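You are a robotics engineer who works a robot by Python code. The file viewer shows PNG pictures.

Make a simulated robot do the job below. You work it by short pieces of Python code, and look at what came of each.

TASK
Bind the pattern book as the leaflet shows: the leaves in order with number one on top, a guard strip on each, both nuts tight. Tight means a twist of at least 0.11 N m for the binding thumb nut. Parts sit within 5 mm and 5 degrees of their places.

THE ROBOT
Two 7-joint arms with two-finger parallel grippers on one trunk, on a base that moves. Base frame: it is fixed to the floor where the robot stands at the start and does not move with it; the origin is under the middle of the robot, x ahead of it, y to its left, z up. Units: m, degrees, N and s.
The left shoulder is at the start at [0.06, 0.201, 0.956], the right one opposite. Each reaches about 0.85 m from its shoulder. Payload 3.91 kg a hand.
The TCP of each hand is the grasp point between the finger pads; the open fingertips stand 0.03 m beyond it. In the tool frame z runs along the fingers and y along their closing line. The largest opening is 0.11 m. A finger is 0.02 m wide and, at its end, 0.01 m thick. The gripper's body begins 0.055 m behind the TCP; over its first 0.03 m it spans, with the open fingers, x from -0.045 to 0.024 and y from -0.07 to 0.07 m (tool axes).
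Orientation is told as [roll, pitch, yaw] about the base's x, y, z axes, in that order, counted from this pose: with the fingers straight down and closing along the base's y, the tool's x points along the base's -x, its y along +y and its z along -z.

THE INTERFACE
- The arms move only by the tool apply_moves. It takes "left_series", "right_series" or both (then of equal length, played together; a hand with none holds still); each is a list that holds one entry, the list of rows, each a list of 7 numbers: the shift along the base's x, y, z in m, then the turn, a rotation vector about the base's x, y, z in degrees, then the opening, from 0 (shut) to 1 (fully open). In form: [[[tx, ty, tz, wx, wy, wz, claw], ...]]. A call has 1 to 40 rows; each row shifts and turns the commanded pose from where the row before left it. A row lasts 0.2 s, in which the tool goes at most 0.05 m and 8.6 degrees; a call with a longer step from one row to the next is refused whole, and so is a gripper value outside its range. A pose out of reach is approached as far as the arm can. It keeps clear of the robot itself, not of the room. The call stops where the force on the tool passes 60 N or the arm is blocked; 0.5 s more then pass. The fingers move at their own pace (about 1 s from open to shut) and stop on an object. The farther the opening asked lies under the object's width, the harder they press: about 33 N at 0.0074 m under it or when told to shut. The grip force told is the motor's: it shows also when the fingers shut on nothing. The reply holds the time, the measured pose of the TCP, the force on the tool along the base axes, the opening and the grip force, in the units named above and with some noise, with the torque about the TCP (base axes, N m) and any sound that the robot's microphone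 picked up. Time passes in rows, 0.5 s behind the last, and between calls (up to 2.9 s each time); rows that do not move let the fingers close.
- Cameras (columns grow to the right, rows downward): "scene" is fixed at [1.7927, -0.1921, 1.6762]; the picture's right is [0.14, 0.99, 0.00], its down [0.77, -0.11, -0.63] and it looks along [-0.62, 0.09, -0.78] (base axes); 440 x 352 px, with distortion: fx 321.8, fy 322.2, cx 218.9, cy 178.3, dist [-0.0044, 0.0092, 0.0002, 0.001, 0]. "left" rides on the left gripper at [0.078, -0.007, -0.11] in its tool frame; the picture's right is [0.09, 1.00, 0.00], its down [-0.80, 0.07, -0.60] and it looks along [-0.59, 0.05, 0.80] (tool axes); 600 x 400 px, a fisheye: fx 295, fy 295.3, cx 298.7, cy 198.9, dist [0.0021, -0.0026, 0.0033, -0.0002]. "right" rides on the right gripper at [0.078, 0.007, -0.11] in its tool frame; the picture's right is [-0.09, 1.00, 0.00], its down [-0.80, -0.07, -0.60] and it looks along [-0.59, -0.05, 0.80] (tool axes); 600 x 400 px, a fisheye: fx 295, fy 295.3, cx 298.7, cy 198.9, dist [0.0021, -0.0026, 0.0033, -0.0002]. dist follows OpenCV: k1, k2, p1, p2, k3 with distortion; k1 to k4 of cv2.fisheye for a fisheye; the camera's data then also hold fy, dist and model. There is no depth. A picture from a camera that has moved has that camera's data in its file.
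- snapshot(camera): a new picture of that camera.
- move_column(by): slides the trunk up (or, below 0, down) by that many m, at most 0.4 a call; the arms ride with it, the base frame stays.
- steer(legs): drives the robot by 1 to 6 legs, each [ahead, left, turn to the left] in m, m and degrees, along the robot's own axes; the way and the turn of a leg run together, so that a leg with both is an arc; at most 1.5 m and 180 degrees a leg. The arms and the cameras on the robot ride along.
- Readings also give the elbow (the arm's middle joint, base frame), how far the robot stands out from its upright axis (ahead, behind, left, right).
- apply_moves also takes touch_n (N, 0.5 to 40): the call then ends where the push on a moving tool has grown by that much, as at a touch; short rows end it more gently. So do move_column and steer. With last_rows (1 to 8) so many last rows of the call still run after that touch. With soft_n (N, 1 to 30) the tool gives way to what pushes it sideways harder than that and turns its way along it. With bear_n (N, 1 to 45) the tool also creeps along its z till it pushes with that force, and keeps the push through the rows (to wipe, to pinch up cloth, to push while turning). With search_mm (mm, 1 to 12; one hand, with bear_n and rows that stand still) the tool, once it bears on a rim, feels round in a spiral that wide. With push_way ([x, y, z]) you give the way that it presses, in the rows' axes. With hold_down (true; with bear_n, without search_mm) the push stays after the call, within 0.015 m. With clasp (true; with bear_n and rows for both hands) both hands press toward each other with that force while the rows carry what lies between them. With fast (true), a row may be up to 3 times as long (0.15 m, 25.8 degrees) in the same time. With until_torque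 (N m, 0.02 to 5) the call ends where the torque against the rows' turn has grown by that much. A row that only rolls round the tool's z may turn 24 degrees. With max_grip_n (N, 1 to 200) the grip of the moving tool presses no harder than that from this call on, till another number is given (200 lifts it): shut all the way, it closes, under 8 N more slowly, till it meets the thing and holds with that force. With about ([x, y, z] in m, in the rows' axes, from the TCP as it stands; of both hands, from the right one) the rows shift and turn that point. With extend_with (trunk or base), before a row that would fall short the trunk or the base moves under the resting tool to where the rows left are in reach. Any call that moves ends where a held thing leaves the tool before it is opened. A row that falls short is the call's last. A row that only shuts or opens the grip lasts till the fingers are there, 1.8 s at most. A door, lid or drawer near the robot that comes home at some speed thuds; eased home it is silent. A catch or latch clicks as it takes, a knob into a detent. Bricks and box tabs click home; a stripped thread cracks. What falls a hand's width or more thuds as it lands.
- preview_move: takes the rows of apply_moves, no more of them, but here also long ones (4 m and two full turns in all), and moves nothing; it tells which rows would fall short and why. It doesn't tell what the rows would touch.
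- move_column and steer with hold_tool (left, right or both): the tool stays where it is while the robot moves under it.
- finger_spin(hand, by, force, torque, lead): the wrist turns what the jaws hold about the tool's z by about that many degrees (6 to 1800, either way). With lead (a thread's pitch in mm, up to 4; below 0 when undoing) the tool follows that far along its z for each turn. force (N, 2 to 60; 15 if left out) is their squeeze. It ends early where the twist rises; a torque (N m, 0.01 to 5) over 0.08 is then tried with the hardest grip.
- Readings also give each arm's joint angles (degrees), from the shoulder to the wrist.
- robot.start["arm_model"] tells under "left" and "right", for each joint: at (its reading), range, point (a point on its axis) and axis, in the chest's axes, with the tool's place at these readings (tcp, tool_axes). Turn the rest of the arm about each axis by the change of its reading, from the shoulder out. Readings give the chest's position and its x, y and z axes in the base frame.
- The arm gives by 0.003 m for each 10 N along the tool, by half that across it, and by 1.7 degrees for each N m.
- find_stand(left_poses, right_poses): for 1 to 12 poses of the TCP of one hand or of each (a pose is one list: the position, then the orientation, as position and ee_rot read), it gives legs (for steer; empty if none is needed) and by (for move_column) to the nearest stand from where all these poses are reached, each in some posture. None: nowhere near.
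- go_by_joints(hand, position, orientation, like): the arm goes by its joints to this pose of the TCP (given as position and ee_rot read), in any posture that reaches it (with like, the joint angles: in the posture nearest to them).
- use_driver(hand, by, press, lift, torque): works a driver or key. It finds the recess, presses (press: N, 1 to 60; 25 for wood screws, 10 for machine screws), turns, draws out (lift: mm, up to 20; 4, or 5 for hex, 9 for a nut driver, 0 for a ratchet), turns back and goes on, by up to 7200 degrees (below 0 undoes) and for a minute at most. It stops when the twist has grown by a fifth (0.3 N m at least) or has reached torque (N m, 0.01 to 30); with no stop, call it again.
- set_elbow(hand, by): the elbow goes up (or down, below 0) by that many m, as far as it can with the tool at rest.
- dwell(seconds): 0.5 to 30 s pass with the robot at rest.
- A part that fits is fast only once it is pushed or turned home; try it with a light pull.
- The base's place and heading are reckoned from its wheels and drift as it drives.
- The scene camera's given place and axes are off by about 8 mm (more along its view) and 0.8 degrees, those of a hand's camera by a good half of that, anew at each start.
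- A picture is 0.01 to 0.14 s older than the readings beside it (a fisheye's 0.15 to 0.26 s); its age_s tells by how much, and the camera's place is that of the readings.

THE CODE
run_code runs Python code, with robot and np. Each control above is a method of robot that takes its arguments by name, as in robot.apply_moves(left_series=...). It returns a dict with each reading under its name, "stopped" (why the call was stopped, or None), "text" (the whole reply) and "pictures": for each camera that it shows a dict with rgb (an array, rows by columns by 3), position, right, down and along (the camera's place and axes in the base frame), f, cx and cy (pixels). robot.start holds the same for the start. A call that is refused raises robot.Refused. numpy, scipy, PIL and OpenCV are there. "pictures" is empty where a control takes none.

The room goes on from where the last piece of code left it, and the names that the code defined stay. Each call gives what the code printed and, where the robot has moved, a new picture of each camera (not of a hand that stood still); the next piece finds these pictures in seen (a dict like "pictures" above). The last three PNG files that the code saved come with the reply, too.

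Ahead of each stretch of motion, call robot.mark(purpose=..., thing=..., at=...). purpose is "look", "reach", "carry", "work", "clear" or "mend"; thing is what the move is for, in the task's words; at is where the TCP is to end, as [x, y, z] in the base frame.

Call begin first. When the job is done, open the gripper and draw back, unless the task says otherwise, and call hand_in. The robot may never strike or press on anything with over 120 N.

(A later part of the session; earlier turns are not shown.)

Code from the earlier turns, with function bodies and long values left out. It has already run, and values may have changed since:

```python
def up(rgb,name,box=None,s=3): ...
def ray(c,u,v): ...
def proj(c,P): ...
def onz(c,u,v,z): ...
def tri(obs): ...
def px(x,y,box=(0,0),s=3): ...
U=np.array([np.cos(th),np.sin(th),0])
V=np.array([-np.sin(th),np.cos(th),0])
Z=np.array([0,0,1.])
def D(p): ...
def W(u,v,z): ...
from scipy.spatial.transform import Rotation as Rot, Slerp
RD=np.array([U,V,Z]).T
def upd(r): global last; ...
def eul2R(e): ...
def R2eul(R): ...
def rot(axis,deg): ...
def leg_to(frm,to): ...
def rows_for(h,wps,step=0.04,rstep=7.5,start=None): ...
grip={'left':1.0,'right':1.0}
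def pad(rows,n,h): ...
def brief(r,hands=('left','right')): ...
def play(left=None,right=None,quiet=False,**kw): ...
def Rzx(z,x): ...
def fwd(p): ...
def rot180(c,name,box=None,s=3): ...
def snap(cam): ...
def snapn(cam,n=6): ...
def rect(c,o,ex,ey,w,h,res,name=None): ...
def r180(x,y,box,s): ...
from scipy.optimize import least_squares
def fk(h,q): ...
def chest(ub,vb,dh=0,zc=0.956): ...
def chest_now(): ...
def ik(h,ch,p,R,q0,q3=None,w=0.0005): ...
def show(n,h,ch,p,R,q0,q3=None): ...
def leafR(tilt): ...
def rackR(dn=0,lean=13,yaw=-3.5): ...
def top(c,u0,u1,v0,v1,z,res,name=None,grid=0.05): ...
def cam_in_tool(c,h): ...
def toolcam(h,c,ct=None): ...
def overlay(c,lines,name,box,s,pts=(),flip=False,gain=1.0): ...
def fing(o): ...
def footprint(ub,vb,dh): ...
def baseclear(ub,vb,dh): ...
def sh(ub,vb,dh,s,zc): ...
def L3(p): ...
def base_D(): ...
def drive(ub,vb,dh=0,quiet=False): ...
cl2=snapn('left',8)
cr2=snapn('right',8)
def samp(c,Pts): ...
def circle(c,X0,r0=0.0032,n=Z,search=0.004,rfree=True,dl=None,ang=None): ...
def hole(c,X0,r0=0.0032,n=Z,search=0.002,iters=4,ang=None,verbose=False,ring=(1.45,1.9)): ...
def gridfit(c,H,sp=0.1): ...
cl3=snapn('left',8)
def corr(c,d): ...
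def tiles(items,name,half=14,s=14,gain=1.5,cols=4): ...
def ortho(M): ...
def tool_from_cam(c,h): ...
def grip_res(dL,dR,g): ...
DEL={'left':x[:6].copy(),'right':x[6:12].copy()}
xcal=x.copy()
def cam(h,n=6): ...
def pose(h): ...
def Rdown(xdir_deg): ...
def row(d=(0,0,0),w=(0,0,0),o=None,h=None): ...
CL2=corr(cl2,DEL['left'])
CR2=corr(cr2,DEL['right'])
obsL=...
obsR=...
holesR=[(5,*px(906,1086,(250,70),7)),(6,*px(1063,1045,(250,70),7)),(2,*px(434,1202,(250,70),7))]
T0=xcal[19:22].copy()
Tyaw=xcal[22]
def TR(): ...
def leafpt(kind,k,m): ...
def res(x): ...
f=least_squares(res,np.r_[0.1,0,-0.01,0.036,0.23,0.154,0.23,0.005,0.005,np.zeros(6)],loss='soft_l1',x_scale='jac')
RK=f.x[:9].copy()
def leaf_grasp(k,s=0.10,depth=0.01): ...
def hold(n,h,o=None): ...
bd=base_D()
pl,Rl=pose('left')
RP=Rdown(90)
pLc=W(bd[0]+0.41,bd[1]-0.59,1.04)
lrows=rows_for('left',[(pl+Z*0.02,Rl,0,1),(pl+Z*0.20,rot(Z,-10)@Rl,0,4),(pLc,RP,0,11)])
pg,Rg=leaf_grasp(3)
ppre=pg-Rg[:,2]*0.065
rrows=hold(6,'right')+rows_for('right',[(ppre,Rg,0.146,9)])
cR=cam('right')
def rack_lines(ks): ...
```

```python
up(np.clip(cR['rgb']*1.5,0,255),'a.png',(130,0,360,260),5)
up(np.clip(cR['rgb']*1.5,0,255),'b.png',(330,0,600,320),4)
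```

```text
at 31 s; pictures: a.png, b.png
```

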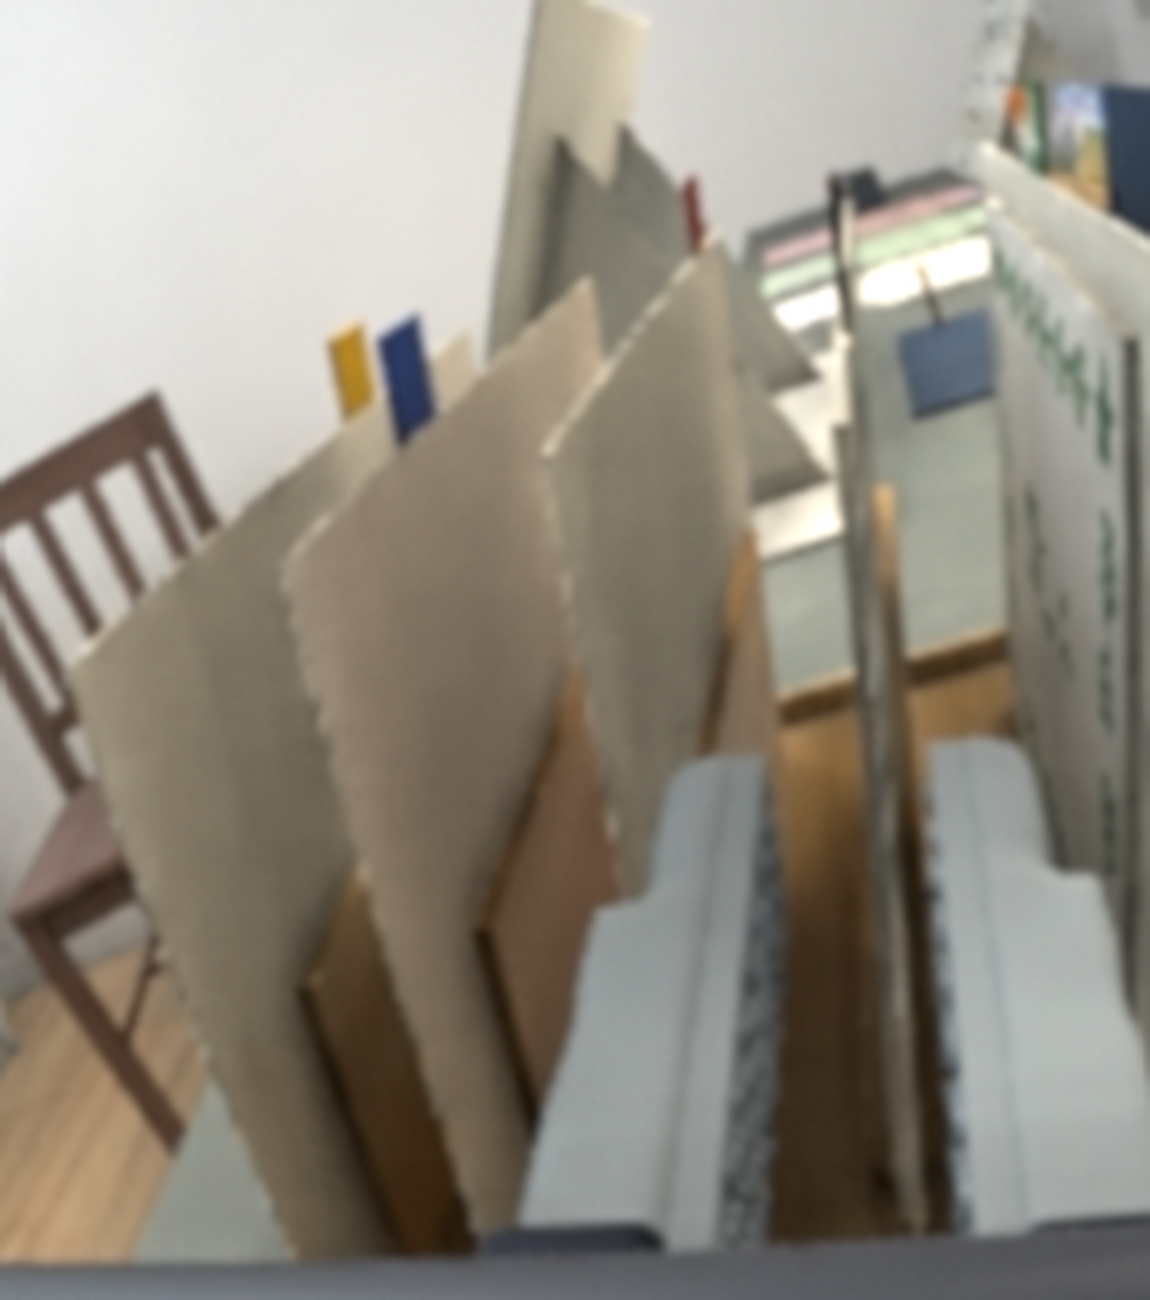

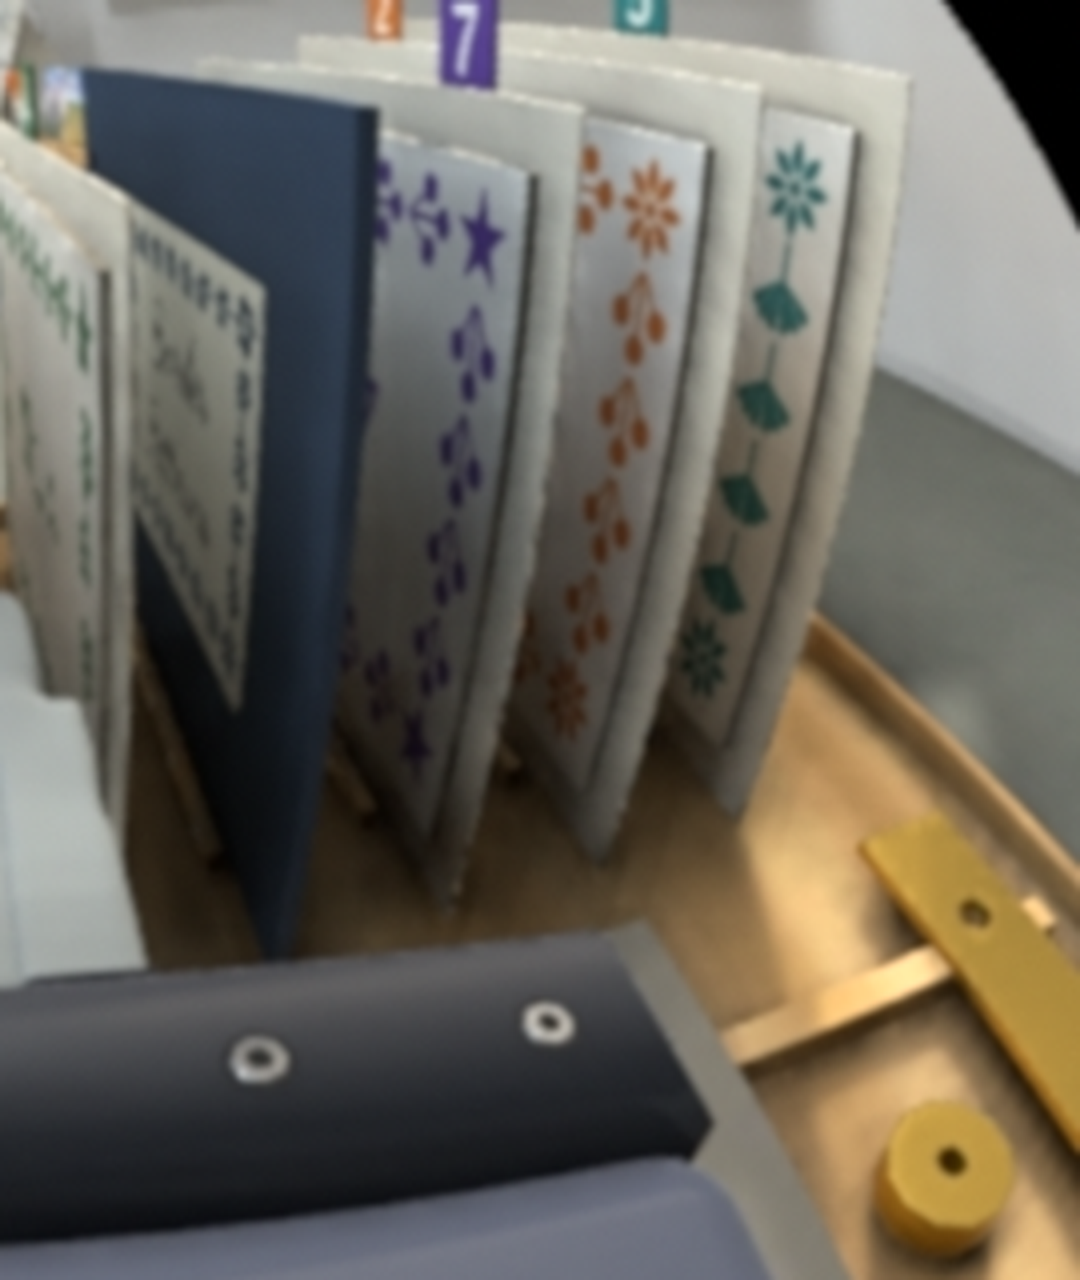

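```python
A=lambda x,y:px(x,y,(130,0),5); Bq=lambda x,y:px(x,y,(330,0),4)
obsR3=[('tf',0,*A(68,660)),('ts',0,*A(468,330)),('tf',1,*A(283,556)),('ts',1,*A(590,273)),('tf',2,*A(542,452)),('ts',2,*A(716,232)),('tf',3,*A(845,337)),('ts',4,*A(985,143)),
       ('tf',4,*Bq(128,195)),('ts',5,*Bq(82,68)),('tf',5,*Bq(372,107)),('ts',6,*Bq(200,61)),('tf',6,*Bq(583,105)),('ts',7,*Bq(300,37)),('tf',7,*Bq(760,85)),('tf',8,*Bq(910,76)),('bf',6,*Bq(450,918)),('bf',7,*Bq(602,868)),('bf',8,*Bq(738,822))]
def res(x):
    cR2=corr(CR2,x[9:15]); cR3=corr(cR,x[15:21]); e=[]
    for c,ob in((CL2,obsL),(cR2,obsR),(cR3,obsR3)):
        Q=np.array([T0+TR()@leafpt(a,k,x) for a,k,_,_ in ob]); e.append(((proj(c,Q)-np.array([o[2:] for o in ob]))/0.6).ravel())
    Q=np.array([T0+TR()@np.array([0.0496,-k*0.0387,0]) for k,_,_ in holesR]); e.append(((proj(cR2,Q)-np.array([o[1:] for o in holesR]))/0.3).ravel())
    e+= [x[9:12]/np.radians(0.5),x[12:15]/0.003,x[15:18]/np.radians(0.5),x[18:21]/0.003]
    return np.concatenate(e)
f=least_squares(res,np.r_[RK,np.zeros(12)],loss='soft_l1',x_scale='jac'); RK=f.x[:9].copy()
print(RK,np.degrees(RK[4]),'\n',np.degrees(f.x[9:12]),f.x[12:15],'\n',np.degrees(f.x[15:18]),f.x[18:21]); print(np.round(f.fun,1))
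cR3=corr(cR,f.x[15:21]); print('cam shift in desk axes',RD.T@(cR3['position']-cR['position']))
def onplane(c,u,v,p0,n): o,d=ray(c,u,v); return o+d*((p0-o)@n)/(d@n)
al=RK[4]; up_=TR()@np.array([0,-np.sin(al),np.cos(al)]); nrm=TR()@np.array([0,np.cos(al),np.sin(al)])
for k,uv in((0,A(303,985)),(1,A(478,925))):
    b=T0+TR()@leafpt('bf',k,RK); X=onplane(cR3,*uv,b-nrm*0.0005,nrm)-b; print('backrest corner: depth',X@TR()[:,0],'height',X@up_)
print(D(cR['tool'][0]),D(ppre))
```

```text
[ 0.1003  0.0065 -0.0071  0.0361  0.2479  0.1535  0.2325  0.0025  0.0051] 14.203786270400249 
 [ 0.4367 -0.0323  0.1184] [ 0.0007 -0.002   0.0012] 
 [ 0.737  -0.0367 -0.1166] [-0.0017 -0.0016  0.0001]
[ 0.1 -1.2 -0.6 -2.4  1.3 -3.4 -0.4 -2.7 -0.5  0.4 -2.2  0.3  0.1  0.2  1.3 -1.7 -1.  -0.3 -0.3  2.1 -1.   0.4 -0.  -0.2  1.2 -0.1 -0.3  0.4  1.3  1.3  0.5
  0.8  0.1  0.3 -0.2 -0.  -0.6 -0.9  0.8  0.3  0.4 -0.4  1.5 -0.3 -0.7 -0.2 -0.2  0.1 -0.1  0.6  1.2 -0.9 -1.6  0.7 -1.3  0.1 -0.5 -1.6  0.2  2.7  0.1  2.3
 -0.4  1.   0.8 -0.3 -1.6  1.   0.1 -0.7 -0.7  0.5  0.1  1.6  0.8 -2.1  0.6 -0.7 -0.1  0.2 -0.4  0.1 -0.2  0.4  4.2  0.9  1.5  0.2 -0.3 -0.4 -0.5  0.1  0.5
  0.8  0.6 -0.1 -0.2 -0.5 -1.5 -1.1 -0.6 -0.3  0.4 -0.6  0.2 -0.3 -0.3 -0.5  0.5  0.2  0.9 -0.1  0.2  0.2 -0.7  0.4  1.5 -0.1 -0.2 -0.6 -0.5  0. ]
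cam shift in desk axes [0.0011 0.0011 0.0017]
backrest corner: depth 0.03724788273211874 height 0.07506637991125467
backrest corner: depth 0.037444390941415405 height 0.07546626210393549
[ 0.2607 -0.2198  0.8707] [ 0.2602 -0.2203  0.87  ]
at 31 s; pictures: none, as the robot has not moved
```

```python
pg,Rg=leaf_grasp(3)
# carry the target from the model's frame into the frame of the arm's readings
Rc0=np.array([cR['right'],cR['down'],cR['along']]).T; Rc3=np.array([cR3['right'],cR3['down'],cR3['along']]).T
pg2=cR['position']+Rc0@Rc3.T@(pg-cR3['position']); print(D(pg),D(pg2),np.degrees(Rot.from_matrix(Rg@cR['tool'][1].T).as_rotvec()))
r=play(right=rows_for('right',[(pg2,Rg,0.146,4)],start=cR['tool']))
cR4=cam('right'); up(np.clip(cR4['rgb']*1.3,0,255),'a.png',(150,0,450,260),4)
```

```text
[ 0.3249 -0.2245  0.8693] [ 0.3227 -0.225   0.8654] [-0.1488 -0.1292 -0.055 ]
t 32.3 stopped: None
  right D [ 0.3221 -0.2256  0.8663] rot [-89.7, 75.7, 103.4] F [0.7, 1.1, -0.3] T [0.0, -0.01, -0.01] open 0.0158 grip 0.0 
     q [9.5, 85.8, 22.0, 78.7, -108.7, -51.4, -144.5] elbow [-0.0713 -0.1081  1.0933]
  > right joints allow a turn about the tool's z of: [320.0, -30.0]
at 32 s; pictures: scene, right, a.png
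```

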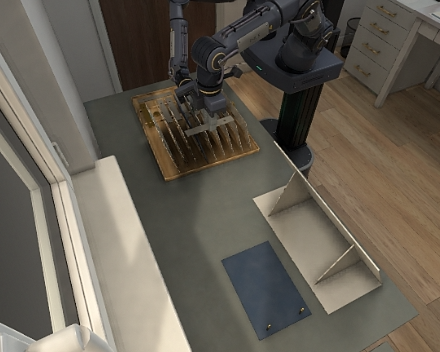

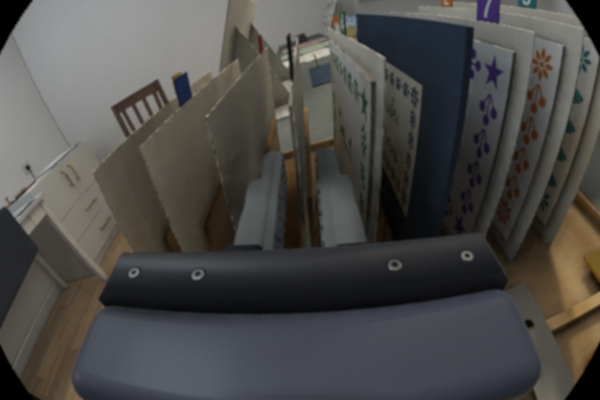

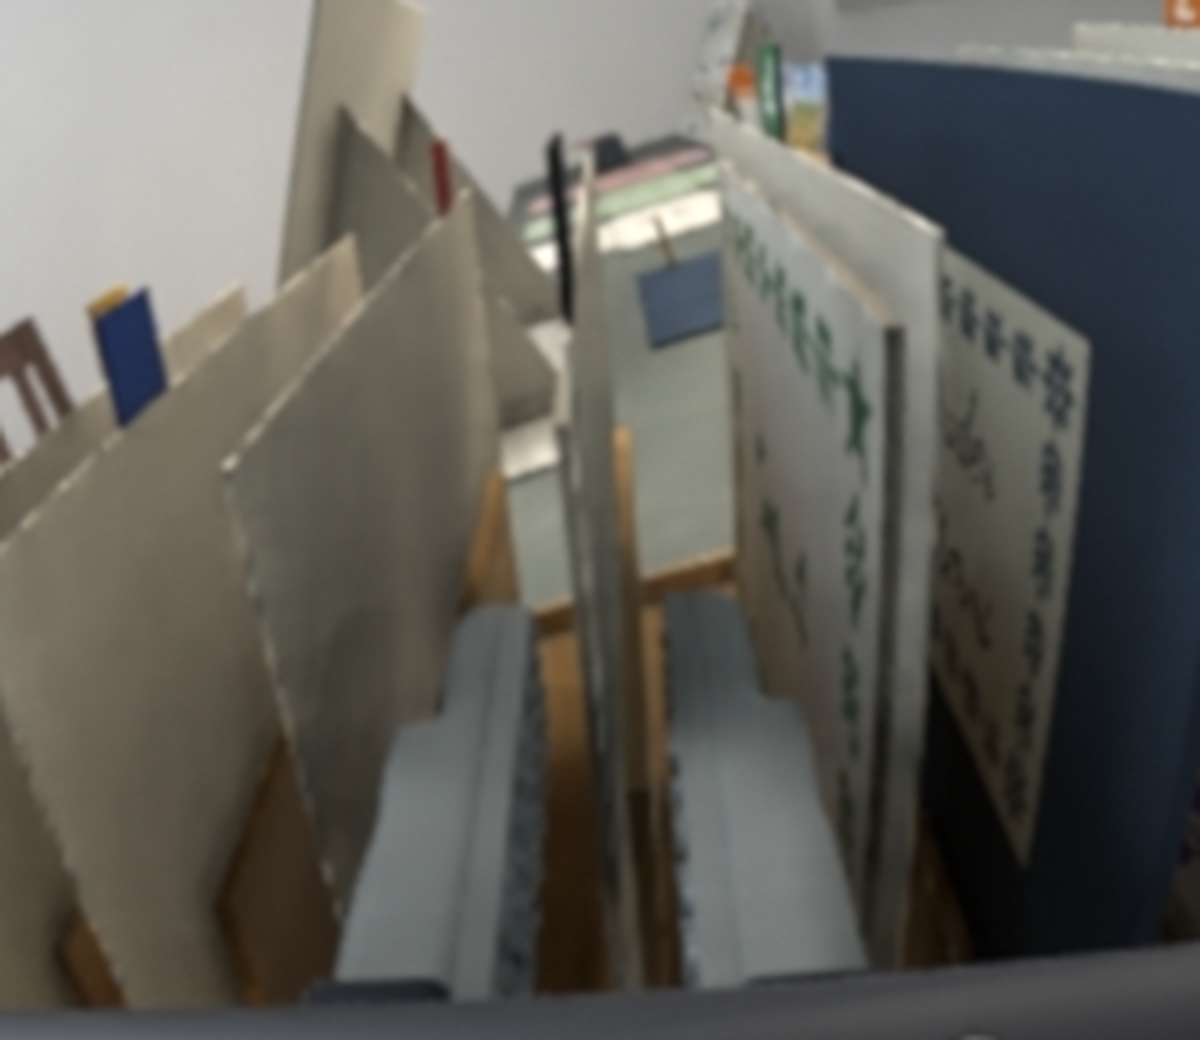

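```python
r=play(right=[row(o=0.0)],max_grip_n=200)
robot.mark(purpose='carry',thing='leaf 8',at=L3(W(0.955,-0.35,0.85)))
p,R=pose('right')
r=play(right=rows_for('right',[(p+up_*0.02+nrm*0.001,R,0,1),(p+up_*0.19+nrm*0.004-TR()[:,0]*0.05,R,0,5)],start=(p,R)))
cR5=cam('right'); cL5=cam('left')
up(np.clip(cR5['rgb']*1.2,0,255),'a.png',(150,0,450,260),4)
```

```text
t 33.1 stopped: None
  right D [ 0.3215 -0.2242  0.8675] rot [-91.1, 75.9, 101.9] F [-1.2, 0.7, -0.1] T [0.0, -0.02, 0.01] open 0.0025 grip 33.0 
     q [9.7, 85.9, 22.2, 78.7, -108.6, -51.6, -144.9] elbow [-0.0719 -0.1063  1.0955]
  > right joints allow a turn about the tool's z of: [320.0, -30.0]
t 34.8 stopped: None
  right D [ 0.2674 -0.2661  1.0513] rot [-90.3, 75.7, 102.8] F [-0.9, 0.1, 0.1] T [0.0, 0.06, 0.03] open 0.0025 grip 32.6 
     q [8.1, 59.8, 23.3, 84.7, -111.1, -54.5, -122.5] elbow [-0.1055 -0.0636  1.2383]
  > right joints allow a turn about the tool's z of: [290.0, -80.0]
at 35 s; pictures: scene, right, a.png
```

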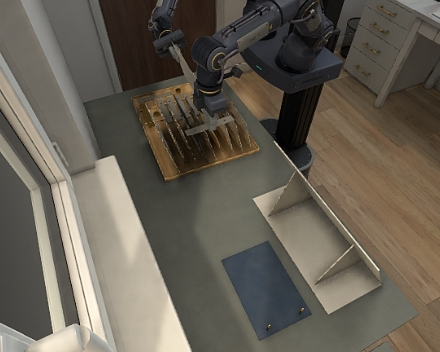

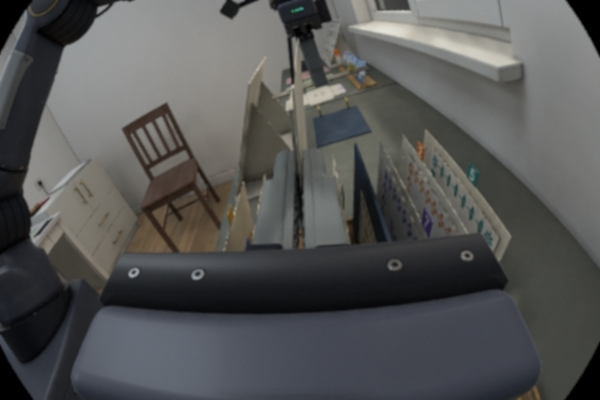

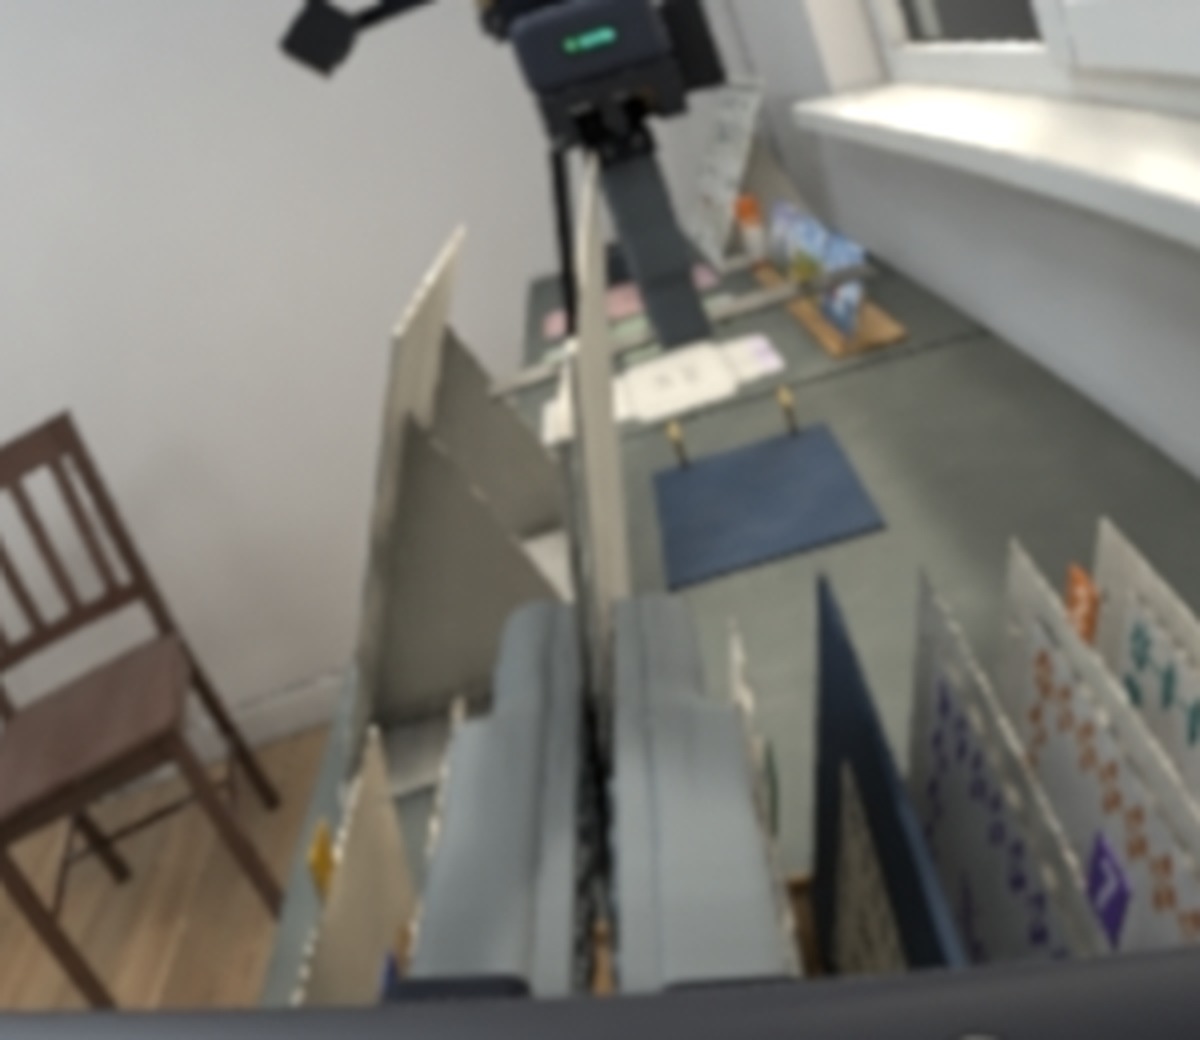

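```python
up(cL5['rgb'],'a.png',(400,0,600,220),5)
up(cR5['rgb'],'b.png',(230,40,390,160),8)
```

```text
at 35 s; pictures: a.png, b.png
```

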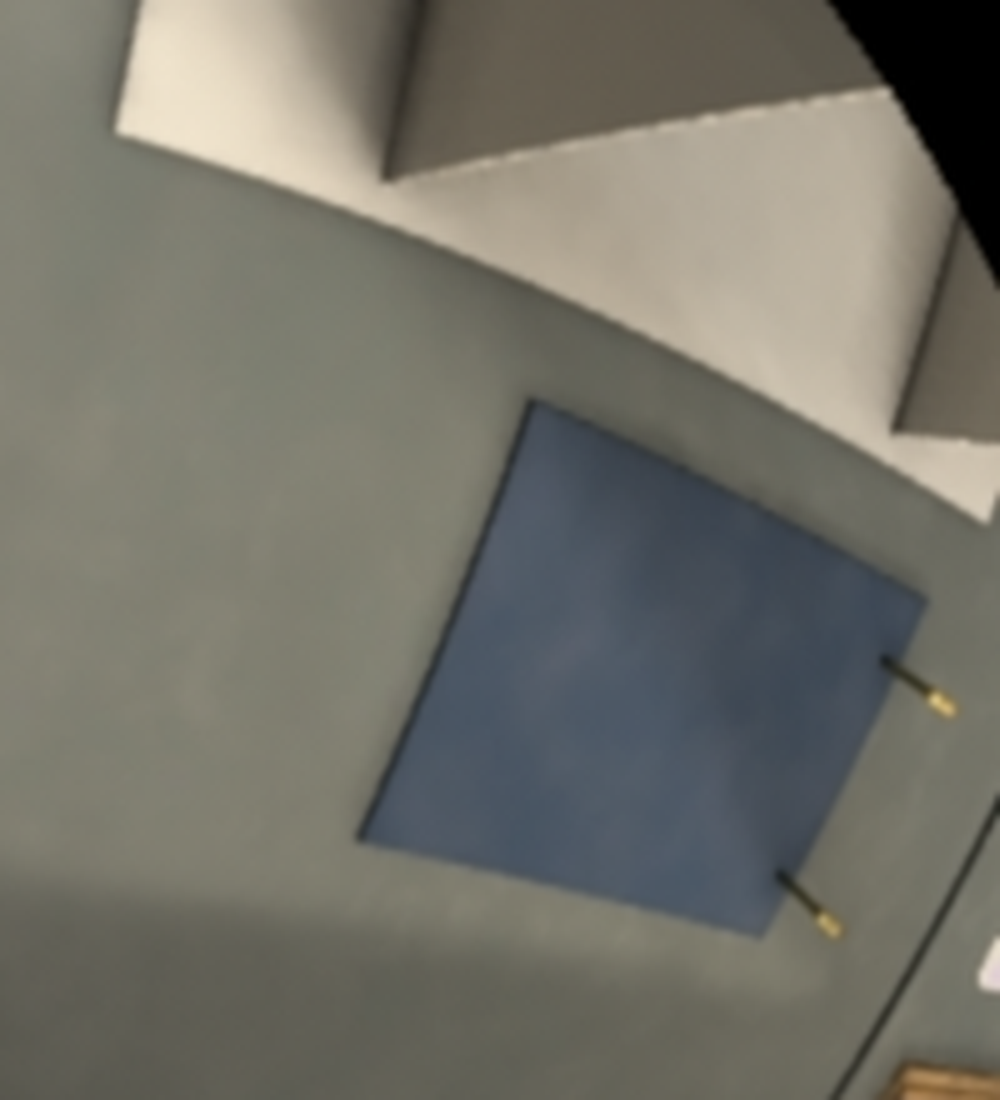

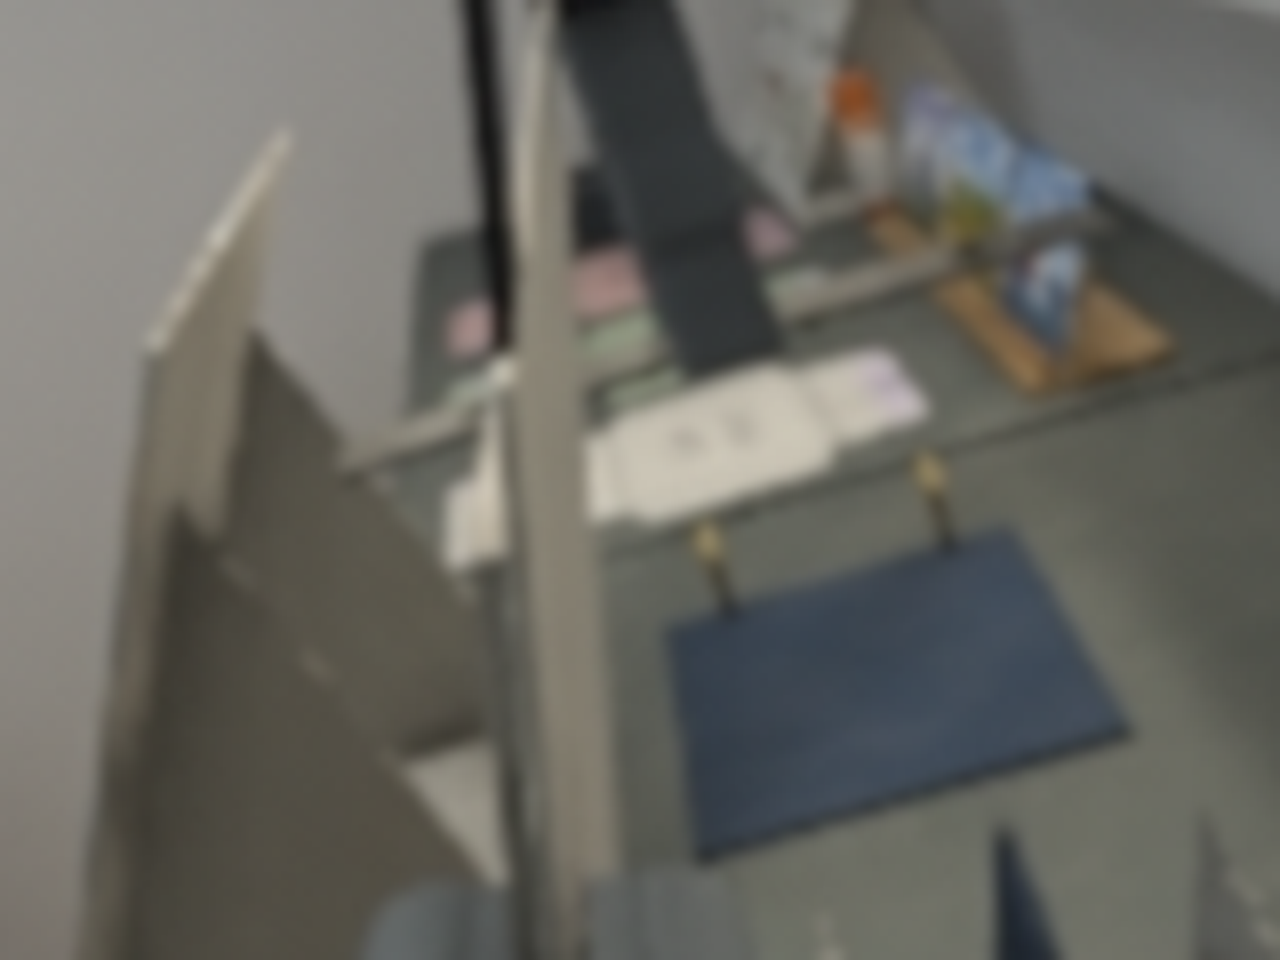

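```python
A=lambda x,y:px(x,y,(400,0),5); Bq=lambda x,y:px(x,y,(230,40),8)
for z in(0.765,0.77,0.775):
    Q=np.array([D(onz(cL5,*A(x,y),z)) for x,y in[(535,399),(929,597),(764,937),(364,839),(886,660),(782,876),(115,133),(990,523)]])
    print(z,Q[:,:2].round(3).tolist(),np.linalg.norm(Q[0]-Q[1]),np.linalg.norm(Q[0]-Q[3]),np.linalg.norm(Q[4]-Q[5]))
def height_over(c,uv,b):
    o,d=ray(c,*uv); t=((b-o)[:2]@d[:2])/(d[:2]@d[:2]); return (o+d*t)[2]-b[2]
for b,t,m in(((886,660),(952,711),(932,696)),((782,876),(838,931),(820,913))):
    b=onz(cL5,*A(*b),0.77); print(height_over(cL5,A(*t),b),height_over(cL5,A(*m),b))
for n,x,y in[('fore near',700,858),('fore far',1135,732),('post near',730,612),('post far',948,545)]: print(n,D(onz(cR5,*Bq(x,y),0.77)))
for n,x,y,u in[('stand top -u',150,345,0.76),('stand top +u',288,128,1.18)]: print(n,D(onplane(cR5,*Bq(x,y),W(u,0,0),U)))
print('sill',[D(onplane(cR5,*px(797,108,(150,0),4),W(u,0,0),U)) for u in(1.3,1.6,2.0)])
```

```text
0.765 [[0.912, -0.264], [1.15, -0.277], [1.143, -0.438], [0.905, -0.423], [1.138, -0.308], [1.134, -0.409], [0.755, -0.225], [1.173, -0.239]] 0.2380420879038984 0.15941779451173996 0.10085657075834965
0.77 [[0.908, -0.264], [1.143, -0.277], [1.136, -0.435], [0.901, -0.421], [1.131, -0.307], [1.127, -0.406], [0.753, -0.225], [1.166, -0.238]] 0.23494839521936828 0.1573459354173769 0.09954579736575618
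0.775 [[0.904, -0.263], [1.135, -0.276], [1.129, -0.433], [0.897, -0.418], [1.124, -0.306], [1.12, -0.404], [0.751, -0.225], [1.158, -0.238]] 0.231854702534839 0.155274076323014 0.09823502397316246
0.039872393996023714 0.028177631556227656
0.03895274506974622 0.026606047553326517
fore near [ 0.8913 -0.2631  0.77  ]
fore far [ 0.8827 -0.4196  0.77  ]
post near [ 1.1128 -0.3038  0.77  ]
post far [ 1.1104 -0.4019  0.77  ]
stand top -u [ 0.76  -0.179  1.025]
stand top +u [ 1.18   -0.1963  1.0219]
sill [array([ 1.3   , -0.5193,  1.0176]), array([ 1.6   , -0.5808,  0.9887]), array([ 2.    , -0.6628,  0.9502])]
at 35 s; pictures: none, as the robot has not moved
```

```python
def leafR(tilt,yaw=0):
    a=np.radians(tilt); return rot(Z,yaw)@Rzx([np.cos(a),0,-np.sin(a)],[0,-1,0])
bd=base_D()
r=play(right=rows_for('right',[(W(bd[0]+0.075,bd[1]-0.605,1.06),leafR(11,-1.5),0)],rstep=8.3))
cLc=cam('left')
r=drive(0.785,0.25,-2)
cL6=cam('left'); cR6=cam('right')
up(cL6['rgb'],'a.png',(100,0,450,260),4)
```

```text
t 37.3 stopped: None
  right D [ 0.2758 -0.3179  1.0595] rot [-78.9, 0.1, 105.7] F [0.3, 0.5, -1.1] T [-0.01, 0.04, -0.02] open 0.0025 grip 32.8 
     q [-5.9, 60.3, 5.7, 67.4, -115.2, -61.8, -29.5] elbow [-0.0376 -0.0677  1.2617]
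  > right joints allow a turn about the tool's z of: [200.0, -160.0]
t 41.0 stopped: None
  left D [ 1.1774 -0.3496  1.0401] rot [-0.2, 0.1, -74.6] F [-0.1, -0.8, -0.2] T [-0.02, -0.01, 0.0] open 0.0229 grip 22.9 
     q [17.9, 43.7, 4.2, 50.8, -22.3, 80.9, -11.7] elbow [ 1.1243 -0.041   1.2965]
  right D [ 0.8463 -0.3498  1.0587] rot [-79.1, 0.3, 103.8] F [-0.8, -0.2, 0.2] T [0.01, 0.03, 0.02] open 0.0025 grip 33.2 
     q [-5.9, 60.3, 5.7, 67.4, -115.2, -61.8, -29.6] elbow [ 0.5367 -0.0895  1.2608]
leg [ 0.02   0.587 -1.4  ] base [ 0.7824  0.252  -2.5   ]
at 41 s; pictures: scene, right, left, a.png
```

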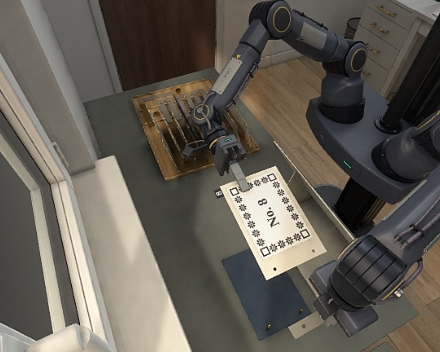

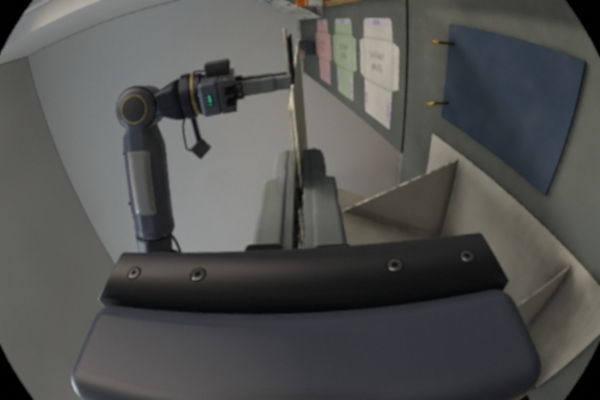

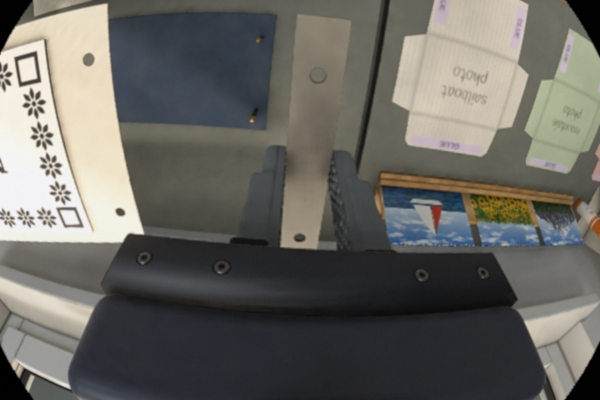

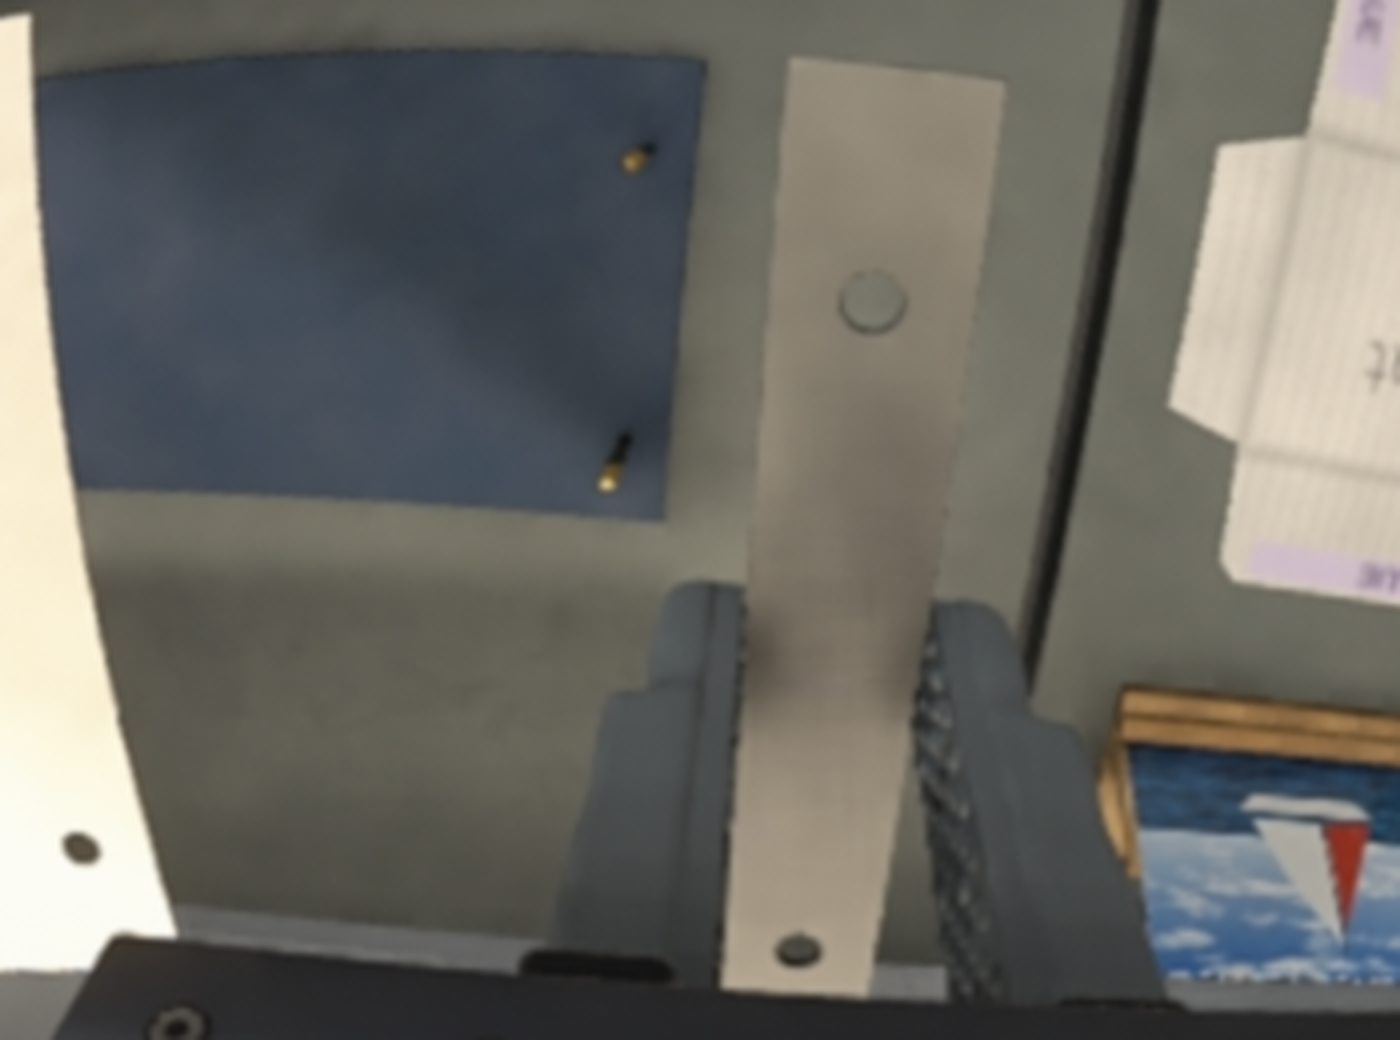

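```python
A=lambda x,y:px(x,y,(100,0),4)
for z in(0.765,0.768,0.771):
    Q=np.array([D(onz(cL6,*A(x,y),z)) for x,y in[(706,59),(665,521),(650,149),(626,437)]]); print(z,Q[:,:2].tolist(),np.linalg.norm(Q[0]-Q[1]),np.linalg.norm(Q[2]-Q[3]))
def pair(c,uv1,uv2,sp=0.1,n=Z):
    """two points a known distance apart whose joining line is normal to n"""
    o,d1=ray(c,*uv1); o,d2=ray(c,*uv2); a=d1/abs(d1@n); b=d2/abs(d2@n); k=sp/np.linalg.norm(a-b); return o+k*a,o+k*b
t1,t2=pair(cL6,A(633,162),A(607,483)); print('tips',D(t1),D(t2))
h1,h2=pair(cL6,(89,60),(120,211.5))
pR,RR=cR6['tool']; nl=-RR[:,1]; print('leaf normal',RD.T@nl)
def leafholes(c,h1,h2,nl,r0=0.0035,search=0.002):
    a,ra,sa=hole(c,h1,r0,nl,search); b,rb,sb=hole(c,h2,r0,nl,search)
    a,b=pair(c,proj(c,a)[0],proj(c,b)[0])
    a,ra,sa=hole(c,a,r0,nl,0); b,rb,sb=hole(c,b,r0,nl,0)
    a,b=pair(c,proj(c,a)[0],proj(c,b)[0]); return a,b,(round(ra*1e3,2),round(rb*1e3,2),round(sa,2),round(sb,2))
h1,h2,q=leafholes(cL6,h1,h2,nl); print('holes',D(h1),D(h2),q,'in right tool',RR.T@(h1-pR),RR.T@(h2-pR))
up(cR6['rgb'],'a.png',(400,10,500,130),10)
```

```text
0.765 [[1.1405633034829812, -0.2772090656023796], [1.130623949786011, -0.43740039782668405], [1.1240657606060473, -0.30692269272473816], [1.1170003202588759, -0.40620968698473064]] 0.160499388384227 0.09953807149268676
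0.768 [[1.1407959575052935, -0.2771575275550718], [1.1309341899255805, -0.4360984139390891], [1.1244271936551584, -0.3066392115321985], [1.1174169057957604, -0.4051511762868917]] 0.15924653787236123 0.09876108209057624
0.771 [[1.1410286115276058, -0.277105989507764], [1.1312444300651496, -0.4347964300514939], [1.1247886267042693, -0.3063557303396586], [1.1178334913326444, -0.40409266558905255]] 0.15799368736049513 0.09798409268846574
tips [ 1.1246 -0.3067  0.808 ] [ 1.1169 -0.4064  0.808 ]
leaf normal [ 0.1901 -0.0046  0.9818]
holes [ 1.0627 -0.2861  1.0176] [ 1.0568 -0.386   1.0176] (np.float64(3.57), np.float64(3.37), 0.04, 0.03) in right tool [-0.0761  0.0007  0.2165] [0.0239 0.0013 0.216 ]
at 41 s; pictures: a.png
```

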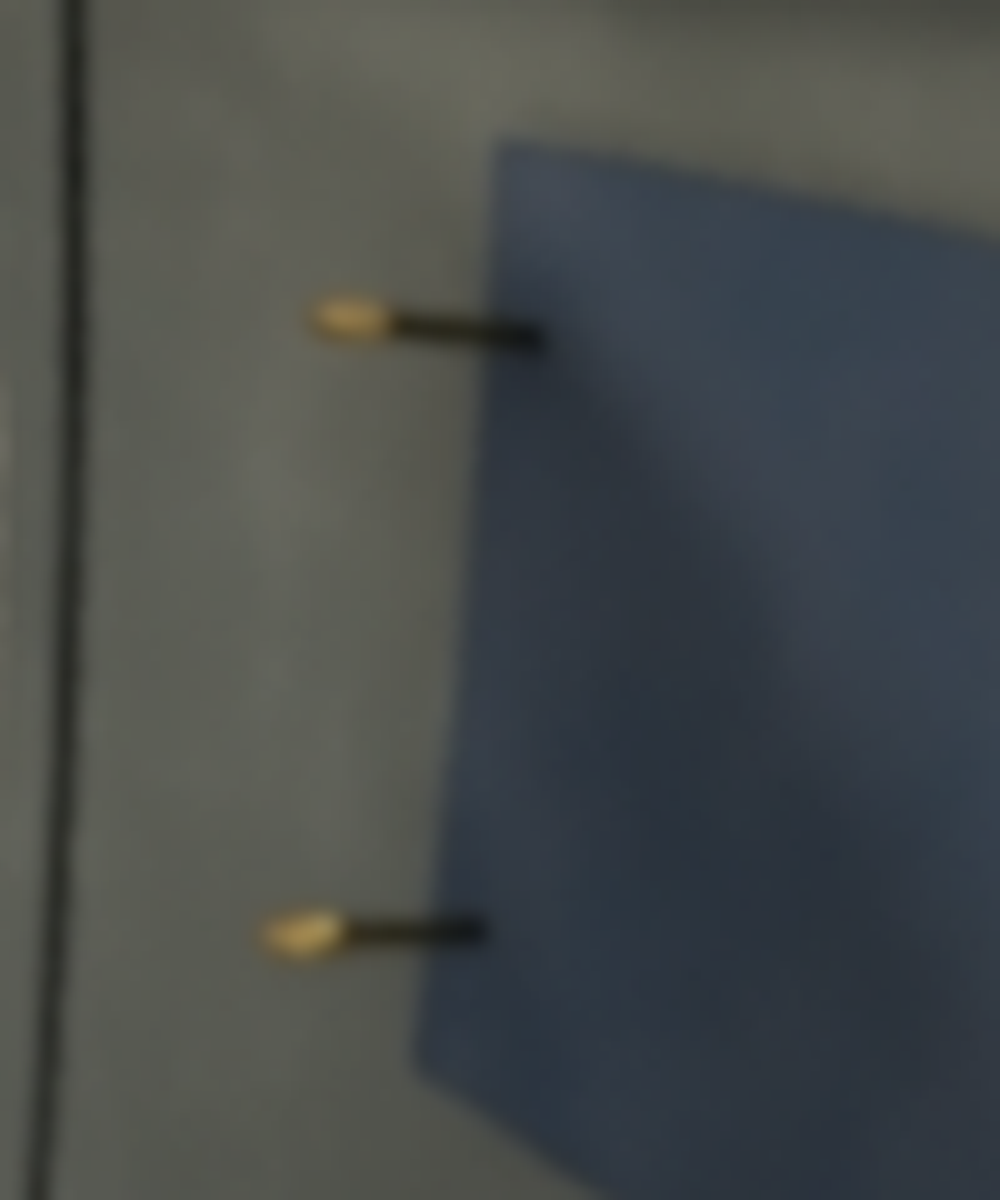

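```python
def yaw_of(a,b):
    d=RD.T@(a-b); return np.degrees(np.arctan2(-d[0],d[1]))
yw=yaw_of(t1,t2); pm=(t1+t2)/2; eu=rot(Z,yw)@U; ev=rot(Z,yw)@V
def leaf_pose_for(h1,h2,tool,target,yw,tilt):
    """right tool pose that puts the holes' middle at target with the hole line at yaw yw"""
    p,R=tool; Rn=leafR(tilt,yw); a=Rn@R.T@(h1-h2)
    Rn=rot(Z,yw-yaw_of(a,0*a))@Rn
    return target-Rn@R.T@((h1+h2)/2-p),Rn
ps,Rs=leaf_pose_for(h1,h2,(pR,RR),pm-eu*0.024+Z*0.012,yw,12)
pl=pm+eu*0.055-ev*0.003; pl[2]=0.865
print(yw,D(ps),D(pl))
rr=rows_for('right',[(ps,Rs,0,7)],start=(pR,RR)); lr=rows_for('left',[(pl,Rdown(90+yw),0,7)])
print(robot.preview_move(left_series=[lr],right_series=[rr])['text'])
r=play(left=lr,right=rr)
cL7=cam('left',8); cR7=cam('right',8)
up(cL7['rgb'],'a.png',(130,20,330,260),5); up(cR7['rgb'],'b.png',(230,0,430,160),6)
```

```text
-4.386229912358328 [ 0.8842 -0.3659  0.866 ] [ 1.1753 -0.3638  0.865 ]
every row is in reach
t 42.9 stopped: None
  left D [ 1.1755 -0.3627  0.8664] rot [-0.1, 0.2, -77.1] F [-0.6, -0.4, 0.6] T [0.0, 0.01, -0.01] open 0.0229 grip 22.4 
     q [22.2, 58.8, 2.4, 53.8, -23.6, 62.0, -12.9] elbow [ 1.1334 -0.0916  1.2162]
  right D [ 0.8832 -0.3635  0.8645] rot [-77.7, 0.2, 102.8] F [0.3, -0.7, 0.5] T [-0.03, 0.06, 0.01] open 0.0025 grip 32.8 
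     q [-3.9, 86.9, 4.4, 51.3, -112.3, -59.4, -41.6] elbow [ 0.5798 -0.1368  1.1192]
  > left joints allow a turn about the tool's z of: [170.0, -210.0]
  > right joints allow a turn about the tool's z of: [210.0, -150.0]
at 43 s; pictures: scene, right, left, a.png, b.png
```

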